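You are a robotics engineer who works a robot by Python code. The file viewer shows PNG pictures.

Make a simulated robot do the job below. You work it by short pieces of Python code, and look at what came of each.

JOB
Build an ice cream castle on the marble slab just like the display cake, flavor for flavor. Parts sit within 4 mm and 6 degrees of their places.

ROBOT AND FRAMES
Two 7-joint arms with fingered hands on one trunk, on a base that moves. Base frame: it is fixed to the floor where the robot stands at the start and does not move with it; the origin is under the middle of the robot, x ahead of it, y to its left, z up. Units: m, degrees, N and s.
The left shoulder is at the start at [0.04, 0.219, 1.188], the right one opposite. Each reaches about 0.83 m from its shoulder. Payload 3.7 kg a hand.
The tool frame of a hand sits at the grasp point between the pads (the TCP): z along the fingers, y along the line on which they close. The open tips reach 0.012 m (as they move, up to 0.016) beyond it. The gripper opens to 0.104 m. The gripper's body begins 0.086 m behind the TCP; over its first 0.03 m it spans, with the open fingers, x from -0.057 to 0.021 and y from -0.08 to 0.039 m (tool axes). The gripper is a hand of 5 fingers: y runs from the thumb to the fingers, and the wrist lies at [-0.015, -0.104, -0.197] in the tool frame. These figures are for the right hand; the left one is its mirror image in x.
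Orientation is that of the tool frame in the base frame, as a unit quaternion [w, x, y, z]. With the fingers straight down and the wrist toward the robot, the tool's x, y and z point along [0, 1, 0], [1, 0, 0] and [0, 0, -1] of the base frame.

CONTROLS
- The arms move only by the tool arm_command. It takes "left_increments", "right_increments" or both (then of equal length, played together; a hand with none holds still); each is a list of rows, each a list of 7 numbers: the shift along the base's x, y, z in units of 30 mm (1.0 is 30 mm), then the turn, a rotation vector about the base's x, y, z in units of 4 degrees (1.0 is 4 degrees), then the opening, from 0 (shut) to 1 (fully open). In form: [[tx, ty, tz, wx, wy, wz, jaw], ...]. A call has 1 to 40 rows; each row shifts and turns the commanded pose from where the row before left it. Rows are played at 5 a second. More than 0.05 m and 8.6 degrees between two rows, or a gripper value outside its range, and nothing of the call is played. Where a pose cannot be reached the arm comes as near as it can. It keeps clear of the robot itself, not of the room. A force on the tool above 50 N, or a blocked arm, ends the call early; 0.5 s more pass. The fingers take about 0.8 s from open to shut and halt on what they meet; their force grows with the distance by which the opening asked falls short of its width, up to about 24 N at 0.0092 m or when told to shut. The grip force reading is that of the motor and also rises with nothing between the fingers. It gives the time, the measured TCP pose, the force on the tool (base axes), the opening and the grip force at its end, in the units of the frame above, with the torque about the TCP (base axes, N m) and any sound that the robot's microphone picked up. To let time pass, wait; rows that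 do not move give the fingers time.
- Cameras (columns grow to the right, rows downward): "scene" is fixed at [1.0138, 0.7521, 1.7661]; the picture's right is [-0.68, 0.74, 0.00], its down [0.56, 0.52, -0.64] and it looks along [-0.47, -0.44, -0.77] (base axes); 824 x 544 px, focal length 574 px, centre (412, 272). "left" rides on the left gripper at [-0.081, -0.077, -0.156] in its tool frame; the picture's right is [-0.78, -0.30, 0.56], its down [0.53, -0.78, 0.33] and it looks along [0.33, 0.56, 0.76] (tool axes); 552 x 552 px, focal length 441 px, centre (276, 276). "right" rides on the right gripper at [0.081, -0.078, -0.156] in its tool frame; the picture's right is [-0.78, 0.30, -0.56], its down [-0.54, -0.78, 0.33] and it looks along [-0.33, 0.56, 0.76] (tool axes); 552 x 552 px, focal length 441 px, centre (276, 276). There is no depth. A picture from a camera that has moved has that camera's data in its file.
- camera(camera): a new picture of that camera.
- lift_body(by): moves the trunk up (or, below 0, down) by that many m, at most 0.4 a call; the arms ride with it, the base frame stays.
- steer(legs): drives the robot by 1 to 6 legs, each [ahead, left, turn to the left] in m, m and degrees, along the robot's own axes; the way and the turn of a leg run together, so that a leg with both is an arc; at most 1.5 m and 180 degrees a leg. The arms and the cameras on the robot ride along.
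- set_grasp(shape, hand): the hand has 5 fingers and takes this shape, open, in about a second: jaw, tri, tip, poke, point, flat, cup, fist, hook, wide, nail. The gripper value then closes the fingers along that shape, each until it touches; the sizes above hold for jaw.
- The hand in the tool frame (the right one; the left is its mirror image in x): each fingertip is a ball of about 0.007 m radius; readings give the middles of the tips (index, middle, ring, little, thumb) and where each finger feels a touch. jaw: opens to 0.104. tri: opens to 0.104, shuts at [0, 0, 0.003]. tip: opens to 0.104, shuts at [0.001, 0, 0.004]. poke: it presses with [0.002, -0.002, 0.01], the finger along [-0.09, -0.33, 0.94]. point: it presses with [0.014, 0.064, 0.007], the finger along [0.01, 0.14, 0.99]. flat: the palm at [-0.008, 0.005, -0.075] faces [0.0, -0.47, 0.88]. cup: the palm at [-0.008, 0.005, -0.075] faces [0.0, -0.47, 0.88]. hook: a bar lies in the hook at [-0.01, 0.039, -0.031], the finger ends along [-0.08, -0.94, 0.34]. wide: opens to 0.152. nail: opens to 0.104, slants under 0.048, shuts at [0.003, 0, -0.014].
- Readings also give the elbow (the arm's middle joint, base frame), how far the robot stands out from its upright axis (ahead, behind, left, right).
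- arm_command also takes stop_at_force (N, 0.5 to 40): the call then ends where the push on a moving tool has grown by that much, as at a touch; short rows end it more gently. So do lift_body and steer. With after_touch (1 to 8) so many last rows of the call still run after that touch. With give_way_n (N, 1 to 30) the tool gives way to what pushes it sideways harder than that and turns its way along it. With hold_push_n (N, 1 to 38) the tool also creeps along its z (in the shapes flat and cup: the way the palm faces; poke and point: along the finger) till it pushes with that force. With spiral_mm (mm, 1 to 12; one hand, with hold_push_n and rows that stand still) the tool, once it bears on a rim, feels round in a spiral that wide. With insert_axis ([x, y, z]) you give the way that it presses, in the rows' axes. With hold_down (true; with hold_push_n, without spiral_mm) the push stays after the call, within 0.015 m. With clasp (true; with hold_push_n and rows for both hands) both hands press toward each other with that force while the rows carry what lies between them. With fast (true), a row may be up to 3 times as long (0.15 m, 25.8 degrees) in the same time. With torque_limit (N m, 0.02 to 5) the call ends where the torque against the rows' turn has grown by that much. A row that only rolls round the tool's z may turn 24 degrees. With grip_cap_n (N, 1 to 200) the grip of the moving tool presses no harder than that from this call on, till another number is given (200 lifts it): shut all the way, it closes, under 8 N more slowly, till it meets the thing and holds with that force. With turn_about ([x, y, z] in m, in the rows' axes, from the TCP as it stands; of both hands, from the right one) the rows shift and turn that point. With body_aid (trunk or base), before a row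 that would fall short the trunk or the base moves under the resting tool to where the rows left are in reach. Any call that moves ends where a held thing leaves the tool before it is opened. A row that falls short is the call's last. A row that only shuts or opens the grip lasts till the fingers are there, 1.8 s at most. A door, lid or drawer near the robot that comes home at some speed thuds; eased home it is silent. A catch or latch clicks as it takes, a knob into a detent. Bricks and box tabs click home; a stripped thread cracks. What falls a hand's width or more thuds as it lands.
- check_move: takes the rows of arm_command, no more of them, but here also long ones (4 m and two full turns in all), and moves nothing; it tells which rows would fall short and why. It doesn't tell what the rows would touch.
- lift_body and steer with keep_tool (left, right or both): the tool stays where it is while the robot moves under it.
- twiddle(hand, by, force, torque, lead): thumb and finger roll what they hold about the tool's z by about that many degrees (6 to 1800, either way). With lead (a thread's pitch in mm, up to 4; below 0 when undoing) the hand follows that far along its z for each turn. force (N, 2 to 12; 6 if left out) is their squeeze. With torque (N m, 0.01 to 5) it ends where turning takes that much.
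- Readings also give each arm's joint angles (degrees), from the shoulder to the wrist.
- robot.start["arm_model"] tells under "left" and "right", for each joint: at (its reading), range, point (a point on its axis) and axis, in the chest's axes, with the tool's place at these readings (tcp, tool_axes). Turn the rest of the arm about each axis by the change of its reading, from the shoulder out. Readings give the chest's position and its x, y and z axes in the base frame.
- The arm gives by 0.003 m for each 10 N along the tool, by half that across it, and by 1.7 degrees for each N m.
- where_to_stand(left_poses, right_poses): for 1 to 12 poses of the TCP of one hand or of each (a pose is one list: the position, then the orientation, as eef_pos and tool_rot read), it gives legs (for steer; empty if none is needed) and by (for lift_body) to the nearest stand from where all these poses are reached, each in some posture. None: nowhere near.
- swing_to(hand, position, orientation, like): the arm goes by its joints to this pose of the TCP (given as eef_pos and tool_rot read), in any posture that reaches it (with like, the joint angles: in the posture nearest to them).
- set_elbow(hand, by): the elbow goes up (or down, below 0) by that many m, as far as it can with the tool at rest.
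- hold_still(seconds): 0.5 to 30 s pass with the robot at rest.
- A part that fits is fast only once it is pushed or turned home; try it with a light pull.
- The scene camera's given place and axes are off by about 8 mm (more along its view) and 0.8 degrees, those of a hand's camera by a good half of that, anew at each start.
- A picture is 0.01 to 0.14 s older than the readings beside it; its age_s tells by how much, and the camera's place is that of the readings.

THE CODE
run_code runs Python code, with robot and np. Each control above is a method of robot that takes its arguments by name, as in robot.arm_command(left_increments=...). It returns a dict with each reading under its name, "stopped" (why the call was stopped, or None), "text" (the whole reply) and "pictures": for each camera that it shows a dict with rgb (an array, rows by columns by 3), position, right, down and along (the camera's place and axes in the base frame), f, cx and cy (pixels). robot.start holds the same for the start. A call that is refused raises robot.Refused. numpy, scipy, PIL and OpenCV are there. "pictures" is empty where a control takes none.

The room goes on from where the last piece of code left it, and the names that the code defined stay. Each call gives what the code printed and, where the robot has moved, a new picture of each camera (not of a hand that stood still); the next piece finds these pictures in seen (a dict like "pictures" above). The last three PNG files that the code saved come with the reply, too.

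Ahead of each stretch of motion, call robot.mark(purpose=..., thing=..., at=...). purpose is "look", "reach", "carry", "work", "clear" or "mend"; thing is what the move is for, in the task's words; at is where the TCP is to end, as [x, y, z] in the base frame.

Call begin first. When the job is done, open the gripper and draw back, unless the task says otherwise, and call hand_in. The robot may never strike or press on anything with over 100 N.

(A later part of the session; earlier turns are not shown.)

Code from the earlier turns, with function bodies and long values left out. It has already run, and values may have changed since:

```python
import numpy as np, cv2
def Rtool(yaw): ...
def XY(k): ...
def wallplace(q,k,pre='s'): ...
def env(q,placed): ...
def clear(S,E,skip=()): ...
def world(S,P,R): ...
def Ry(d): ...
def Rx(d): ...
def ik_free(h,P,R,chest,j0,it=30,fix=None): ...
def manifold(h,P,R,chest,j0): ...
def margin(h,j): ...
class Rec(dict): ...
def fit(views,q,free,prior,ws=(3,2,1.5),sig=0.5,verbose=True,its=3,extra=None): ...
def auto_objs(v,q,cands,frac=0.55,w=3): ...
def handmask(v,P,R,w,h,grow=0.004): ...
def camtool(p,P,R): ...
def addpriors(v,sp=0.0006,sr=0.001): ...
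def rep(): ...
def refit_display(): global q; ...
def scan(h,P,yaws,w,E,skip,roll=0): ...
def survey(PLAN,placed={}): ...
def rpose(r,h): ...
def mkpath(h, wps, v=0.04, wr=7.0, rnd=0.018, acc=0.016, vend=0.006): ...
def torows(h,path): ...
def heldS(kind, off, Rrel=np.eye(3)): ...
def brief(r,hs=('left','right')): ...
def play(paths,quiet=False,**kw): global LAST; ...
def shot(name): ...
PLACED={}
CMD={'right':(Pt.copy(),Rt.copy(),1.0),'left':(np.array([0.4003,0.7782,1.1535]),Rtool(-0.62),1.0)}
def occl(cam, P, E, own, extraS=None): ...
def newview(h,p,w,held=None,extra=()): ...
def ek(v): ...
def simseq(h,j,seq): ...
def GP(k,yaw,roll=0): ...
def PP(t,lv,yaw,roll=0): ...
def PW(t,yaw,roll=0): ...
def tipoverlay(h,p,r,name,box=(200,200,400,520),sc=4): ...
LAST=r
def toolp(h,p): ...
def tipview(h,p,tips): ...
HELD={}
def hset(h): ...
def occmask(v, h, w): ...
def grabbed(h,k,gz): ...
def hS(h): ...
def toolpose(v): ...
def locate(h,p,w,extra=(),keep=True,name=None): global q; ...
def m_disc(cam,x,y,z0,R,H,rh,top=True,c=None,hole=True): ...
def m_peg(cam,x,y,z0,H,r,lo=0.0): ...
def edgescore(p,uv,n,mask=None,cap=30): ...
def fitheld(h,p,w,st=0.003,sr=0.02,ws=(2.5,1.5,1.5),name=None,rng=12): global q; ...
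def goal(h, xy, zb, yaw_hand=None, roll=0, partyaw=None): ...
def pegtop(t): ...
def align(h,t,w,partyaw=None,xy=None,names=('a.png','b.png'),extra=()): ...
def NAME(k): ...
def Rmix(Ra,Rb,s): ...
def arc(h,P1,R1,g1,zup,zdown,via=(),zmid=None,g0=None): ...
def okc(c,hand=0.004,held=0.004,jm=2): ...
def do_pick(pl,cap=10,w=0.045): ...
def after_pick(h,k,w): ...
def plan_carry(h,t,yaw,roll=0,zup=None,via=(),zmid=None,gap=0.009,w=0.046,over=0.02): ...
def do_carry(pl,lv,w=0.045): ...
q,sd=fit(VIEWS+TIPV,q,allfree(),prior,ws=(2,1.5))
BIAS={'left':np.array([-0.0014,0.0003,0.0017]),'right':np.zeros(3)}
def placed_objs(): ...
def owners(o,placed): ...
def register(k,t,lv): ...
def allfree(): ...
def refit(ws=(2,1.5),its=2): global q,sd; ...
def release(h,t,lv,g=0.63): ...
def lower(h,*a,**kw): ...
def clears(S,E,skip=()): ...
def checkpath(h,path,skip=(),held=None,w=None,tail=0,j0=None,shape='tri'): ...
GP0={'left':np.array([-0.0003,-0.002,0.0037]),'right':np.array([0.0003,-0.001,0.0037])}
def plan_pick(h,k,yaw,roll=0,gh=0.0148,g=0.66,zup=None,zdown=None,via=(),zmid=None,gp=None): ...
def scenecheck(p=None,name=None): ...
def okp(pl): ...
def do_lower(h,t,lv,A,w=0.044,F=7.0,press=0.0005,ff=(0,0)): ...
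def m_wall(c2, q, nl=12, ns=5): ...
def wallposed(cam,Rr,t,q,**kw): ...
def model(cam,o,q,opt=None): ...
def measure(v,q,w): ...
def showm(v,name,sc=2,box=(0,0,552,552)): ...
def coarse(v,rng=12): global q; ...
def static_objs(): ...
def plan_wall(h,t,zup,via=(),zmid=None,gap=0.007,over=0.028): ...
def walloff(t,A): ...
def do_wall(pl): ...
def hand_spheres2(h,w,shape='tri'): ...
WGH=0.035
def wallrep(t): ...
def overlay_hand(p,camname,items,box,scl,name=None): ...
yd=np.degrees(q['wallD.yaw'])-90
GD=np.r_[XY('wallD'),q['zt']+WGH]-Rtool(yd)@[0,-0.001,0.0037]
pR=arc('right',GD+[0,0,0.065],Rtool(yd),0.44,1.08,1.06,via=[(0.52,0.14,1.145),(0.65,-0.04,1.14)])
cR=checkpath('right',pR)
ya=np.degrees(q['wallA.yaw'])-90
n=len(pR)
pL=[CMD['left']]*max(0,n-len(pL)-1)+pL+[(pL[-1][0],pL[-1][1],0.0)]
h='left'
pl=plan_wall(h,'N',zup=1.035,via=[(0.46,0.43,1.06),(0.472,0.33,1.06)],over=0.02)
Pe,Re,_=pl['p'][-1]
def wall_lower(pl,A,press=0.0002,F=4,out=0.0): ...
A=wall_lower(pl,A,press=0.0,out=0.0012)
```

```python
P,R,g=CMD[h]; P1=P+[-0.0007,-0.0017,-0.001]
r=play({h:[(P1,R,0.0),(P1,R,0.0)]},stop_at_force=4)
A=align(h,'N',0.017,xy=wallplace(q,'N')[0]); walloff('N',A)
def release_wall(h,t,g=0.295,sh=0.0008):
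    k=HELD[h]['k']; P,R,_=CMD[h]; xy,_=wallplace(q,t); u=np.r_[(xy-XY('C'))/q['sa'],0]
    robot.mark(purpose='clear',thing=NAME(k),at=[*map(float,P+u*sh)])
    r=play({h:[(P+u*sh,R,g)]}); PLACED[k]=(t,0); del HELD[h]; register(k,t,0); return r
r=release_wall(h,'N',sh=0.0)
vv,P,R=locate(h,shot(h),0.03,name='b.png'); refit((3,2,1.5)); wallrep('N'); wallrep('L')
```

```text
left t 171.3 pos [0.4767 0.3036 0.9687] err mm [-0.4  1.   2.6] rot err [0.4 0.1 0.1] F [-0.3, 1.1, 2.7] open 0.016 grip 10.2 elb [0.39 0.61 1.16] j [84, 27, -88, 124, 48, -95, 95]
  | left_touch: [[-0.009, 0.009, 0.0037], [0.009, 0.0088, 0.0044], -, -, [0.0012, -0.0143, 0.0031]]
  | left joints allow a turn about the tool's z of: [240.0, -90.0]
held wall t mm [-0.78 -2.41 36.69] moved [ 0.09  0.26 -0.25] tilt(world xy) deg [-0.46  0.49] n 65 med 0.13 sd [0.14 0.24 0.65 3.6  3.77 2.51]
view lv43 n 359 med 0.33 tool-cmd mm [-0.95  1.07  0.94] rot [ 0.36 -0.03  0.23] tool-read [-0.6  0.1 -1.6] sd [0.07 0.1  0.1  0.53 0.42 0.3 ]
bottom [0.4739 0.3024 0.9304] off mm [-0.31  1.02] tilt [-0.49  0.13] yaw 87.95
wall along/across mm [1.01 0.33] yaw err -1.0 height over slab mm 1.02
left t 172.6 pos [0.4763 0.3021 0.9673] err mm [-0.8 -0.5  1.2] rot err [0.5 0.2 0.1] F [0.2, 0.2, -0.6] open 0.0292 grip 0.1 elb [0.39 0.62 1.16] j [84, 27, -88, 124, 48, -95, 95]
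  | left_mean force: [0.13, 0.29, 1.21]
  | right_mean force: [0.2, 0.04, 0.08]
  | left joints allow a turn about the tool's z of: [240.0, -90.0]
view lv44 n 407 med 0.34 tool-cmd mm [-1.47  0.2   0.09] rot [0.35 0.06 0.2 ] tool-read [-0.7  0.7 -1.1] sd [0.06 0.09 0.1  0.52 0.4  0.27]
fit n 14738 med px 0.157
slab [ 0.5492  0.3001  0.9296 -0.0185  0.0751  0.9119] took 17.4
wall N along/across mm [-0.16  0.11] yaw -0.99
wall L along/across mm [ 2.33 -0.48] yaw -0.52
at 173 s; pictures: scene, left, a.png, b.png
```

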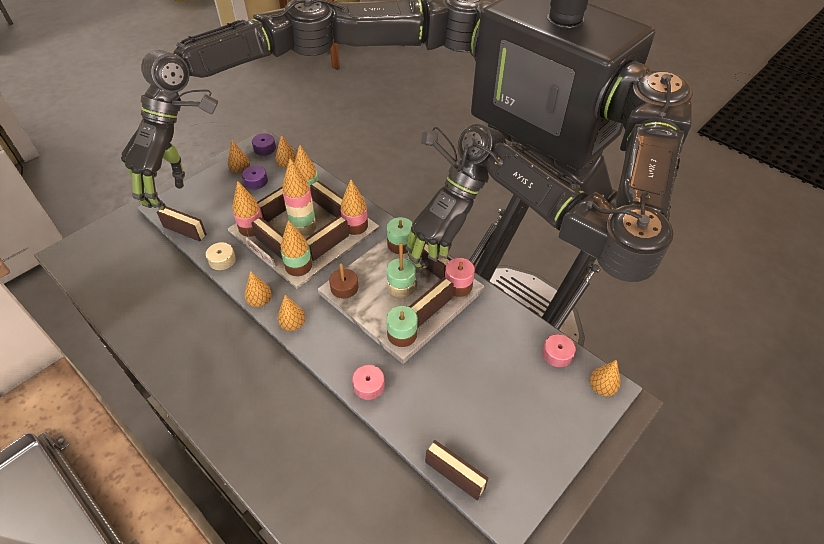

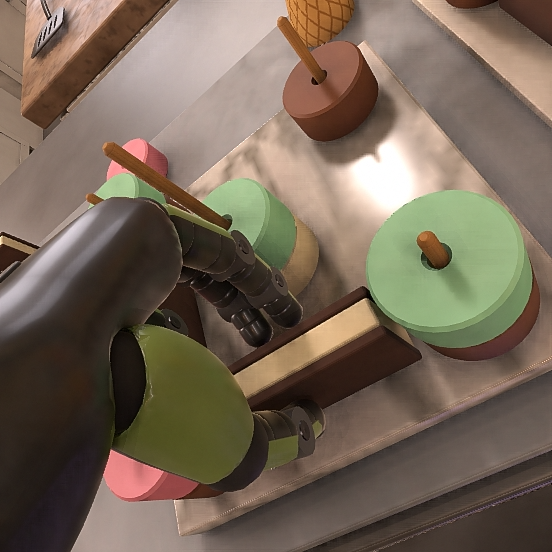

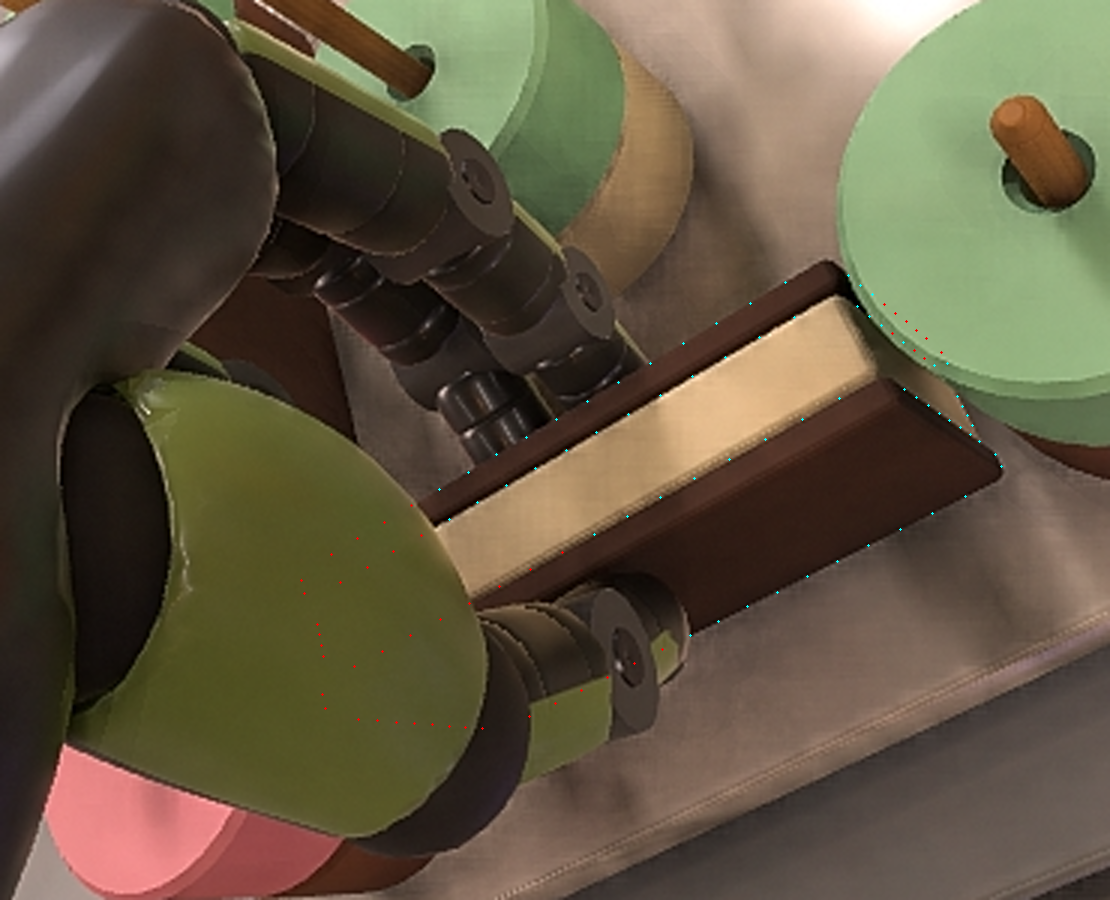

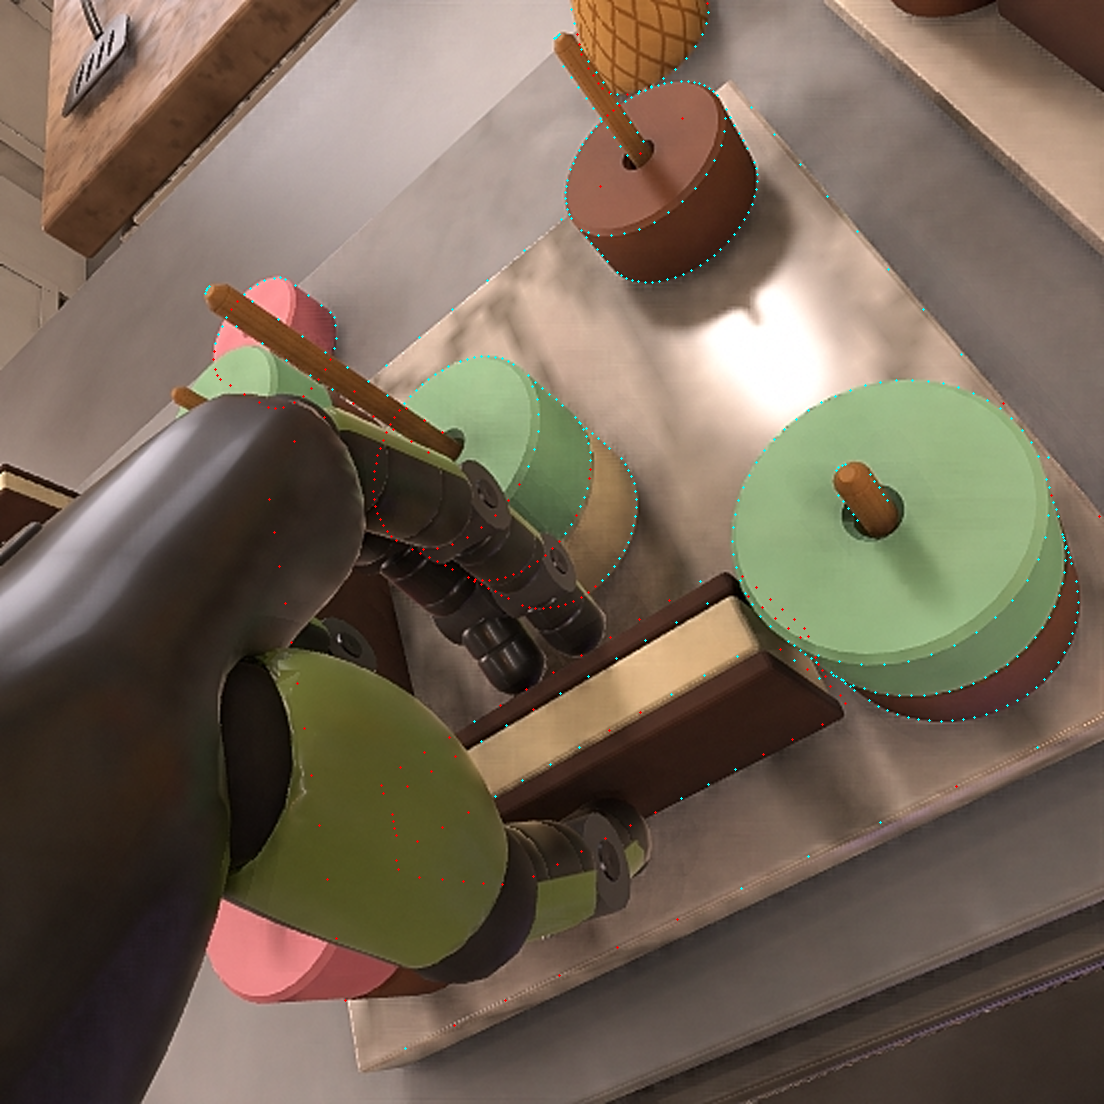

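```python
h='left'
def arc(h,P1,R1,g1,zup,zdown,via=(),zmid=None,g0=None,lead=None):
    P0,R0_,gc=CMD[h]; g0=gc if g0 is None else g0; pre=[]
    if lead is not None: P0=P0+lead; pre=[(P0,R0_,g0)]
    pts=[np.r_[P0[:2],max(zup,P0[2])]]+[np.array(v,float) for v in via]+[np.r_[P1[:2],max(zdown,P1[2])]]
    if zmid is not None and not via: pts.insert(1,np.r_[(P0[:2]+P1[:2])/2,zmid])
    s=np.r_[0,np.cumsum([np.linalg.norm(b-a) for a,b in zip(pts[:-1],pts[1:])])]; s/=s[-1]
    W=[(p,Rmix(R0_,R1,x),g0+(g1-g0)*x) for p,x in zip(pts,s)]
    if zup<=P0[2]: W=W[1:]
    if zdown>P1[2]: W.append((P1,R1,g1))
    return mkpath(h,pre+W)
def plan_pick(h,k,yaw,roll=0,gh=0.0148,g=0.66,zup=None,zdown=None,via=(),zmid=None,gp=None,lead=None):
    R=Rtool(yaw)@Ry(roll); G=np.r_[XY(k),q['zt']+gh]-R@(GP0[h] if gp is None else np.array(gp)); P=G-BIAS[h]
    p=arc(h,P,R,g,zup,G[2]+0.075 if zdown is None else zdown,via,zmid,lead=lead)
    E=env(q,PLACED); c=checkpath(h,p,skip=(k,)); own=9; prev=CMD[h]
    for Pp,Rr,gg in p:
        for f in(0.33,0.67,1): own=min(own,clear(world(hand_spheres2(h,gg*0.103),prev[0]+(Pp-prev[0])*f+BIAS[h],Rr),{k:E[k]})[0])
        prev=(Pp,Rr,gg)
    t=robot.check_move(**{h+'_increments':torows(h,p)})['text'].split('\n')[0]
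    print('own part clr',round(own*1000,1),'|',t)
    return dict(h=h,k=k,p=p,G=G,c=c,own=own,reach='every row is in reach' in t)
BIAS[h]=np.array([-0.0012,0.0,0.0003])
pl=plan_pick(h,'pinkA',-25,zup=1.075,via=[(0.52,0.335,1.095),(0.66,0.385,1.065)],zdown=1.015,lead=np.array([-0.002,0,0.012]))
```

```text
check left 15 rows; hand: mintA 0@0,wallA 2@0,pegC 16@0; arm: pegFL 106@14; other: right 229@1; jmargin 16 elbow [0.39 0.6  1.13] j [78, 23, -78, 58, 71, -54, 10]
own part clr 5.5 | every row is in reach
at 173 s; pictures: scene
```

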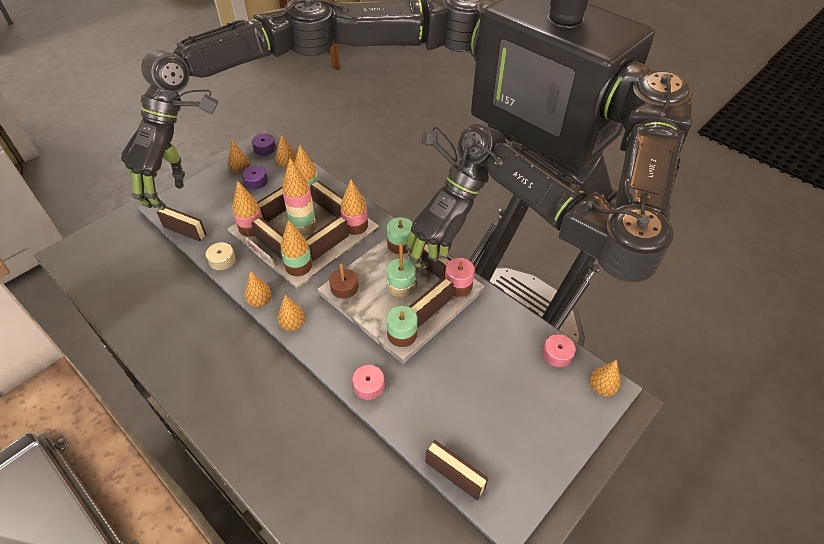

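```python
v=do_pick(pl)
pl=plan_carry(h,'FR',-15,zup=1.0,via=[(0.68,0.29,1.05)])
assert okc(pl['c'],hand=0.01)
A=do_carry(pl,1)
Pe,Re,_=CMD[h]
print('at the bottom',sorted((round(1000*d),k) for k,d in clears(world(hand_spheres2(h,0.068),Pe+BIAS[h]-[0,0,0.051],Re),env(q,PLACED)).items())[:4])
A=do_lower(h,'FR',1,A,press=0.0003)
```

```text
left t 177.5 pos [0.7318 0.3955 0.9302] err mm [-0.8  1.5  0.1] rot err [0.3 0.2 0.1] F [0.0, 0.7, 0.7] open 0.0476 grip 0.2 elb [0.39 0.6  1.13] j [78, 24, -76, 59, 69, -55, 11]
  | left_touch: [[-0.0094, 0.0228, 0.0041], -, -, -, [0.0007, -0.0281, 0.0023]]
  | left joints allow a turn about the tool's z of: [40.0, -90.0]
view lv45 n 11 med 0.17 tool-cmd mm [-0.31  1.43  0.27] rot [0.15 0.28 0.13] tool-read [ 0.5 -0.1  0.2] sd [0.21 0.19 0.59 1.46 1.46 1.5 ]
held disc t mm [-2.94 -2.09 18.74] moved [-0.26  0.01  0.26] tilt(world xy) deg [-0.16  0.15] n 84 med 0.15 sd [ 0.11  0.16  0.22  4.49  3.47 20.  ]
bottom world [0.7291 0.3937 0.9117] was [0.7292 0.3939] 0.9119
check left 11 rows; hand: pegFR 27@10,slab 28@0,mintB 34@0; arm: pegFL 116@0; held: pegFR 11@10,slab 42@0; other: right 216@10; jmargin 34 elbow [0.41 0.53 1.18] j [88, 11, -81, 81, 57, -77, 56]
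left t 180.2 pos [0.6251 0.2249 1.027 ] err mm [-1.4 -0.3  1.7] rot err [-0.   0.1 -0.1] F [-0.7, 0.1, 0.6] open 0.0429 grip 10.0 elb [0.41 0.53 1.18] j [90, 12, -82, 82, 59, -77, 57]
  | left_touch: [[-0.0089, 0.0217, 0.0035], [0.0063, 0.0204, 0.0042], -, -, [-0.0001, -0.0278, 0.0034]]
  | left joints allow a turn about the tool's z of: [90.0, -80.0]
held disc t mm [-3.43 -2.92 17.98] moved [-0.49 -0.83 -0.77] tilt(world xy) deg [ 1.05 -0.02] n 79 med 0.15 sd [ 0.11  0.17  0.23  4.92  3.65 20.  ]
view lv46 n 303 med 0.17 tool-cmd mm [-1.92  0.36  0.72] rot [ 0.05  0.08 -0.16] tool-read [-0.5  0.6 -1. ] sd [0.15 0.13 0.1  0.45 0.62 0.33]
bottom [0.6208 0.223  1.0081] off mm [-2.12 -0.59] tilt [ 1.14 -0.07] yaw 9.85
at the bottom [(13, 'chocD'), (18, 'pegFR'), (34, 'mintA'), (34, 'slab')]
left t 183.0 pos [0.6274 0.2255 0.9735] err mm [-0.9 -0.3  0.9] rot err [ 0.1  0.  -0.4] F [0.1, -0.7, 2.9] open 0.0432 grip 9.9 elb [0.4  0.54 1.16] j [85, 12, -84, 83, 52, -73, 59]
  | left_touch: [[-0.0085, 0.0221, 0.004], [0.0052, 0.0207, 0.0041], -, -, [0.0001, -0.0283, 0.003]]
  | left joints allow a turn about the tool's z of: [90.0, -80.0]
held disc t mm [-3.51 -3.06 17.69] moved [-0.08 -0.14 -0.29] tilt(world xy) deg [ 0.02 -0.  ] n 75 med 0.12 sd [ 0.11  0.16  0.24  4.84  3.61 20.  ]
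view lv47 n 226 med 0.19 tool-cmd mm [-1.71  0.39  1.17] rot [ 0.05 -0.   -0.18] tool-read [-0.8  0.7  0.3] sd [0.13 0.12 0.1  0.5  0.67 0.42]
bottom [0.623  0.2236 0.956 ] off mm [ 0.07 -0.02] tilt [ 0.01 -0.05] yaw 9.82
gap under part mm 0.43
at 183 s; pictures: scene, left, a.png, b.png
```

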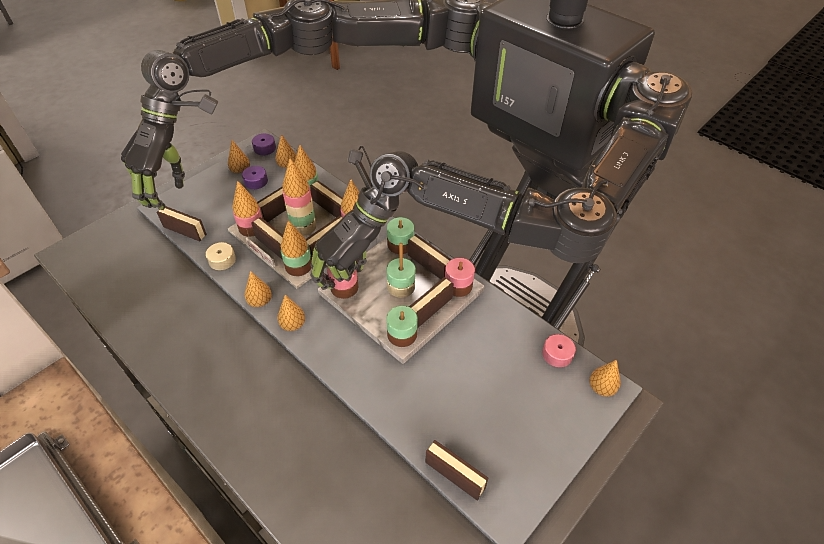

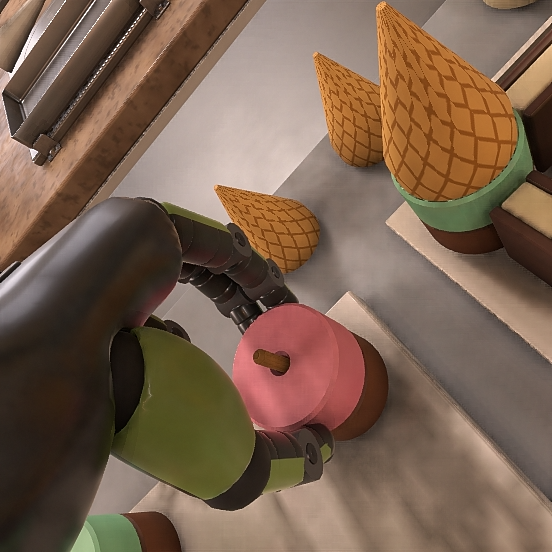

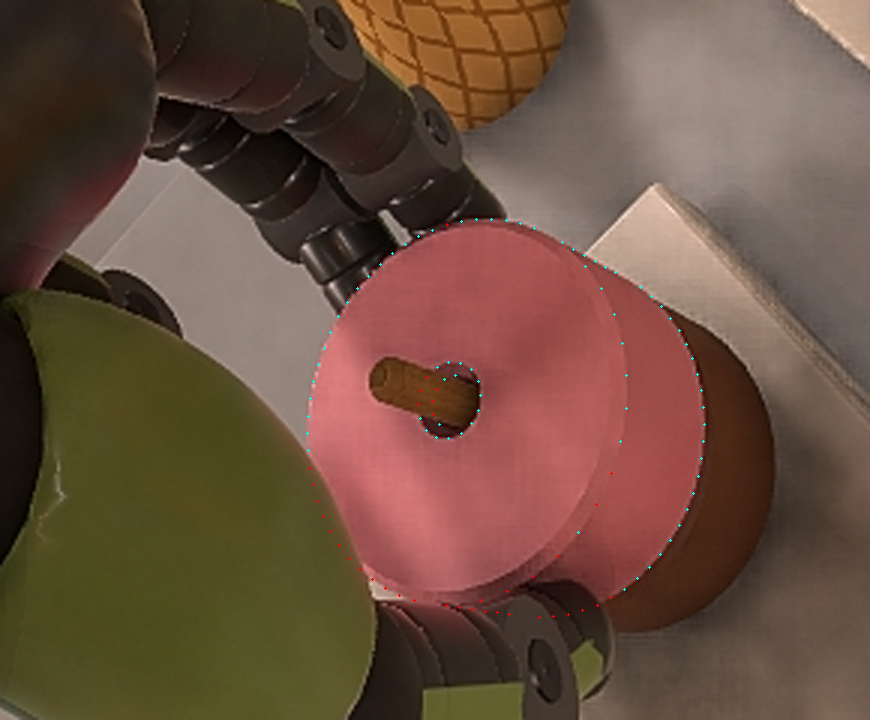

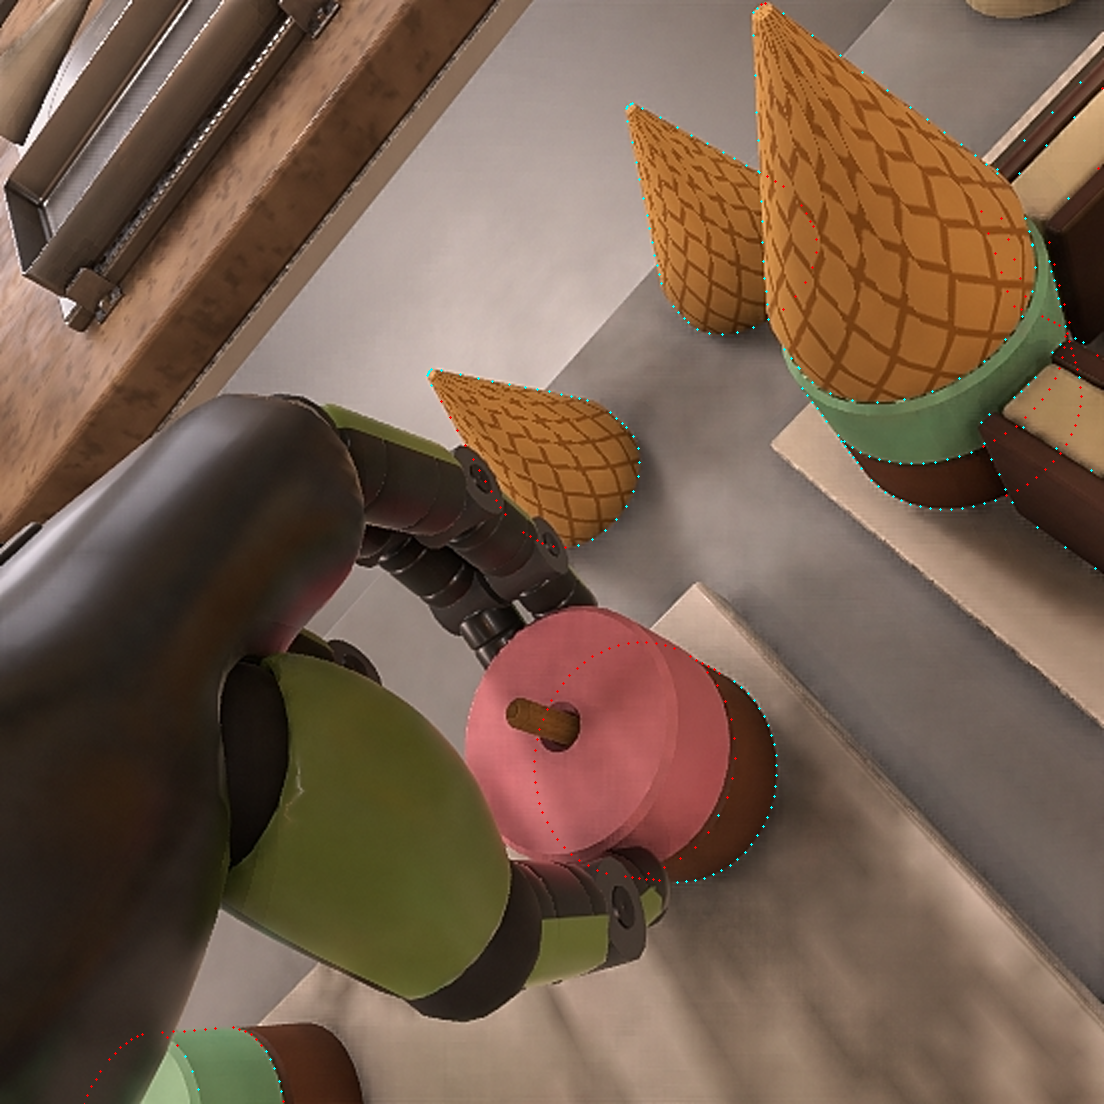

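```python
def do_pick(pl,cap=10,w=0.045):
    h,k,p=pl['h'],pl['k'],pl['p']; robot.mark(purpose='reach',thing=NAME(k),at=[*map(float,pl['G'])])
    r=play({h:p+[(p[-1][0],p[-1][1],0.0)]},grip_cap_n=cap)
    if r[h+'_finger_force']<0.7*cap: r=play({h:[CMD[h]]})
    return after_pick(h,k,w)
h='left'; release(h,'FR',1,0.66); refit()
BIAS[h]=np.array([-0.001,0.0005,0.0003])
yb=np.degrees(q['wallB.yaw'])-90
pl=plan_pick(h,'wallB',yb,gh=WGH,g=0.43,zup=1.03,via=[(0.665,0.30,1.06),(0.72,0.50,1.045)],zdown=1.02,gp=(0,-0.002,0.0037))
assert okp(pl)
v=do_pick(pl,w=0.017)
pl=plan_wall(h,'F',zup=1.03,via=[(0.69,0.44,1.07),(0.635,0.32,1.065)],over=0.022)
assert okc(pl['c']) and pl['reach']
Pe,Re,_=pl['p'][-1]
for w_,sh in((0.017,0),(0.031,0.0)): print('at the bottom',sorted((round(1000*d),k) for k,d in clears(world(hand_spheres2(h,w_),Pe+BIAS[h]-[sh,0,0.059],Re),env(q,PLACED)).items())[:4])
A=do_wall(pl)
```

```text
released pinkA 0.0686 [0.5, -0.1, 0.2] t 184.5
fit n 15289 med px 0.157
slab [ 0.5492  0.3001  0.9295 -0.0184  0.0751  0.9119] took 11.9
check left 16 rows; hand: pinkA 4@0,chocD 13@0,pegFR 20@0; arm: pegC 87@0; other: right 217@1; jmargin 35 elbow [0.36 0.66 1.14] j [81, 37, -78, 54, 65, -57, 26]
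own part clr 8.2 | every row is in reach
left t 190.3 pos [0.7478 0.5939 0.9504] err mm [-2.7 -0.9  0.1] rot err [-0.   0.3  0.1] F [-0.8, 0.3, -0.2] open 0.0187 grip 10.0 elb [0.35 0.67 1.15] j [80, 38, -76, 56, 63, -58, 28]
  | left_touch: [[-0.0085, 0.0103, 0.0056], [0.0087, 0.0096, 0.0033], -, -, [0.0, -0.0128, 0.003]]
  | left joints allow a turn about the tool's z of: [40.0, -60.0]
Traceback (most recent call last):
  File "code63", line 12, in <module>
    v=do_pick(pl,w=0.017)
  File "code63", line 6, in do_pick
    return after_pick(h,k,w)
ValueError: need at least one array to concatenate
at 190 s; pictures: scene, left
```

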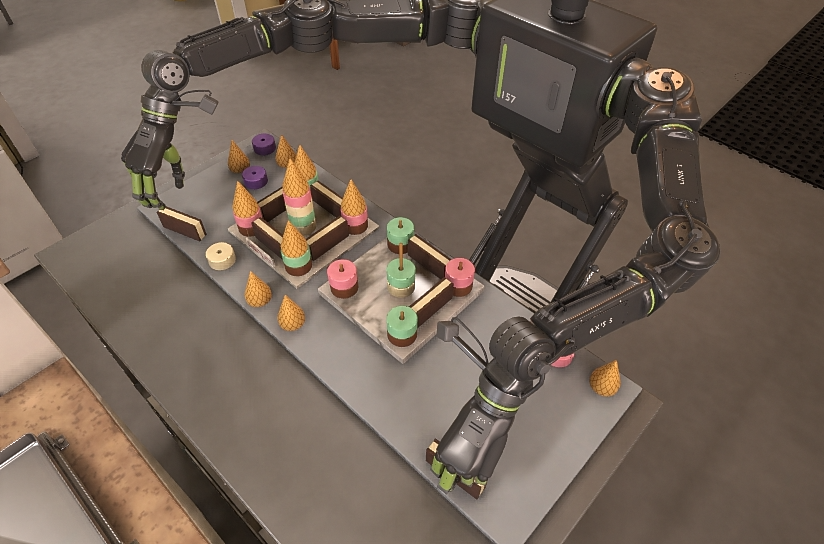

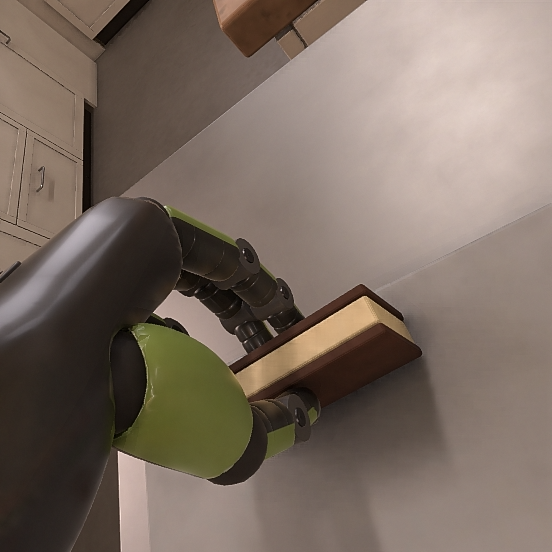

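```python
def after_pick(h,k,w):
    p=shot(h)
    if k in PLACED: del PLACED[k]
    grabbed(h,k,0)
    try: v,P,R=locate(h,p,w)
    except ValueError: v=None; P,R=rpose(LAST,h)
    H=HELD[h]; H['t']=R.T@(np.r_[XY(k),q['zt']]-P)
    BIAS[h]=0.5*BIAS[h]+0.5*(P-CMD[h][0])
    im=fitheld(h,p,w,name='a.png'); print('bottom world',P+R@H['t'],'was',XY(k),round(q['zt'],4)); return v
after_pick(h,'wallB',0.017)
pl=plan_wall(h,'F',zup=1.03,via=[(0.69,0.44,1.07),(0.635,0.32,1.065)],over=0.022)
assert okc(pl['c']) and pl['reach']
Pe,Re,_=pl['p'][-1]
for w_,sh in((0.017,0),(0.031,0.0)): print('at the bottom',sorted((round(1000*d),k) for k,d in clears(world(hand_spheres2(h,w_),Pe+BIAS[h]-[sh,0,0.059],Re),env(q,PLACED)).items())[:4])
A=do_wall(pl)
```

```text
held wall t mm [-0.65 -1.21 37.1 ] moved [-1.86 -1.29 -1.44] tilt(world xy) deg [-0.17  0.31] n 75 med 0.23 sd [0.14 0.26 0.7  3.9  3.68 2.48]
bottom world [0.7464 0.5931 0.9133] was [0.7475 0.5951] 0.9119
check left 14 rows; hand: pegC 24@13,mintA 44@13,mintB 50@13; arm: coneE 129@0; held: mintB 10@13,pinkA 10@13; other: right 254@13; jmargin 29 elbow [0.4  0.58 1.18] j [88, 19, -81, 89, 53, -85, 69]
every row is in reach
at the bottom [(6, 'mintA'), (19, 'mintB'), (19, 'pegC'), (21, 'vanA')]
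at the bottom [(2, 'mintA'), (17, 'pegC'), (17, 'vanA'), (19, 'mintB')]
left t 194.0 pos [0.6247 0.2991 1.0246] err mm [-2.8 -0.2 -0.9] rot err [0.1 0.4 0. ] F [0.0, -0.9, -0.2] open 0.0183 grip 10.3 elb [0.4  0.58 1.18] j [90, 20, -82, 89, 55, -85, 69]
  | left_touch: [[-0.0078, 0.0101, 0.0037], [0.0097, 0.0094, 0.0041], -, -, [-0.0003, -0.0133, 0.0035]]
  | left joints allow a turn about the tool's z of: [120.0, -90.0]
held wall t mm [-0.42 -1.22 36.54] moved [ 0.23 -0.01 -0.56] tilt(world xy) deg [-0.77 -0.96] n 74 med 0.15 sd [0.13 0.25 0.65 3.48 3.5  2.4 ]
view lv50 n 287 med 0.23 tool-cmd mm [-2.24  0.19 -0.71] rot [0.2  0.23 0.07] tool-read [0.5 0.4 0.1] sd [0.17 0.14 0.12 0.63 0.74 0.32]
bottom [0.6238 0.2994 0.9882] off mm [-0.53  0.73] tilt [-0.54 -1.16] yaw 89.99
wall along/across mm [0.72 0.54] yaw err 1.05 height over slab mm 58.67
at 194 s; pictures: scene, left, a.png, b.png
```

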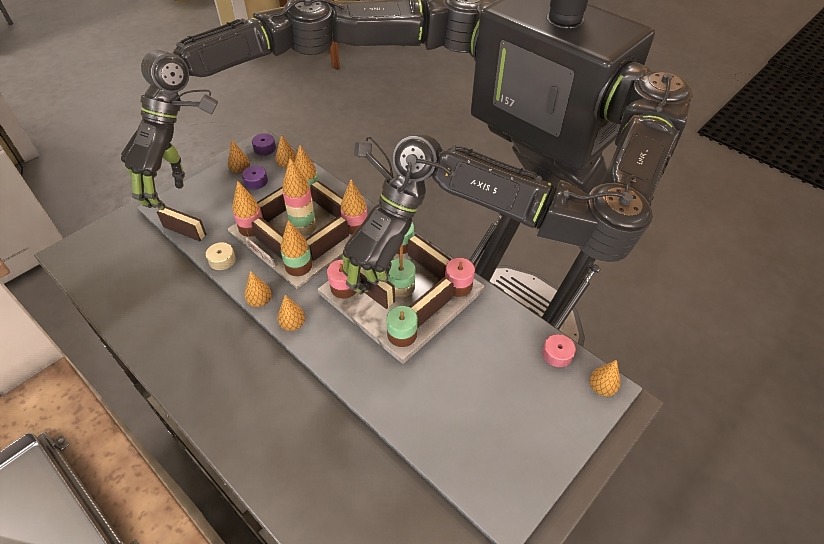

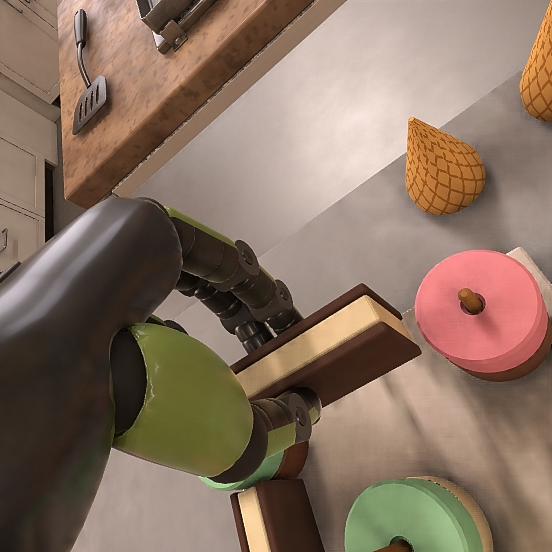

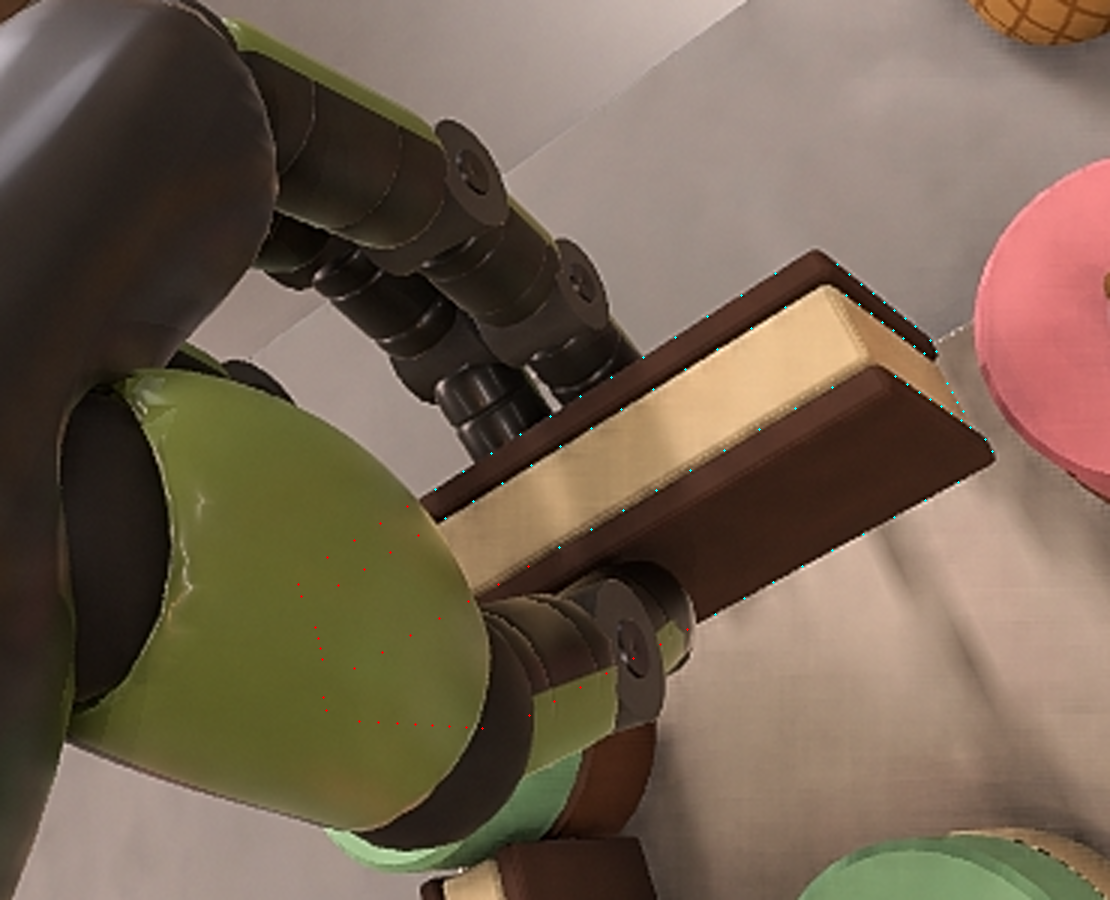

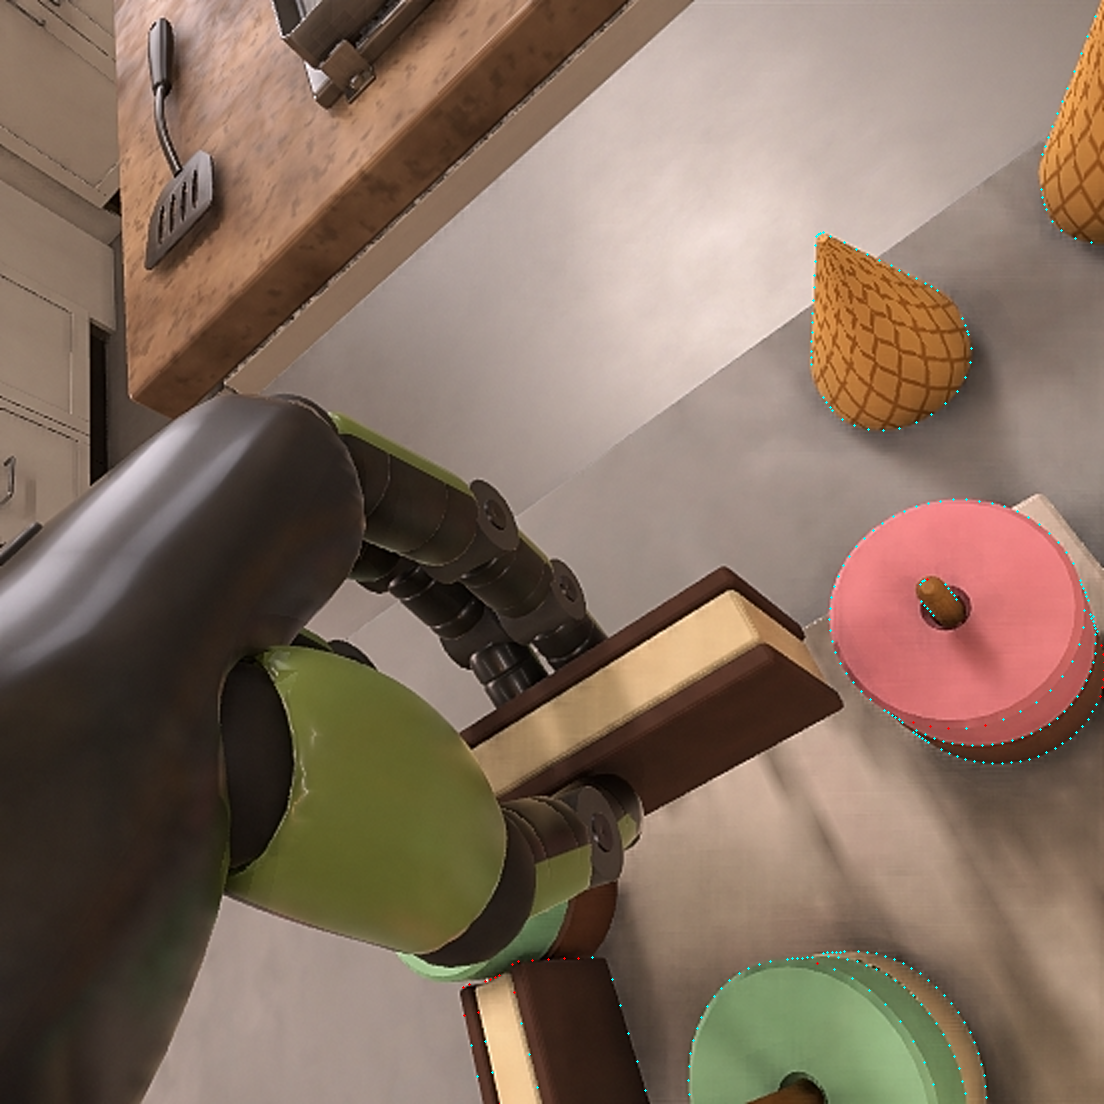

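```python
def wall_lower(pl,A,press=0.0002,F=4,ff=(0,0)):
    h,t=pl['h'],pl['t']; xy,yw=wallplace(q,t); b,Rw=A[:2]
    assert np.linalg.norm(b[:2]-xy)<0.006 and np.linalg.norm(Rw[:2,2])<0.08
    r=lower(h,b,Rw,xy+ff,q['zs']-press,q['zs']+2*q['H'],partyaw=pl['py'],F=F)
    A=align(h,t,0.017,xy=xy); walloff(t,A); return A
A=wall_lower(pl,A,press=0.0003,ff=(-0.0002,-0.001))
```

```text
left t 197.2 pos [0.6263 0.2991 0.9671] err mm [-1.9  0.8  0.6] rot err [ 0.3  0.3 -0.1] F [-0.3, -0.4, 1.6] open 0.0181 grip 10.0 elb [0.4  0.59 1.15] j [84, 21, -84, 90, 50, -80, 70]
  | left_touch: [[-0.008, 0.01, 0.0037], [0.0088, 0.0104, 0.0037], -, -, [0.0002, -0.0126, 0.0037]]
  | left joints allow a turn about the tool's z of: [120.0, -90.0]
held wall t mm [ 3.39 -1.45 35.56] moved [ 3.81 -0.23 -0.97] tilt(world xy) deg [-0.57 -0.9 ] n 59 med 0.21 sd [0.19 0.27 0.71 3.85 5.94 3.49]
view lv51 n 245 med 0.19 tool-cmd mm [-1.54  0.75  0.37] rot [0.31 0.05 0.08] tool-read [ 0.3 -0.  -0.3] sd [0.1  0.11 0.09 0.67 0.61 0.33]
bottom [0.6248 0.3022 0.9313] off mm [0.46 3.46] tilt [-0.52 -1.21] yaw 89.6
wall along/across mm [ 3.46 -0.39] yaw err 0.65 height over slab mm 1.72
at 197 s; pictures: scene, left, a.png, b.png
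```

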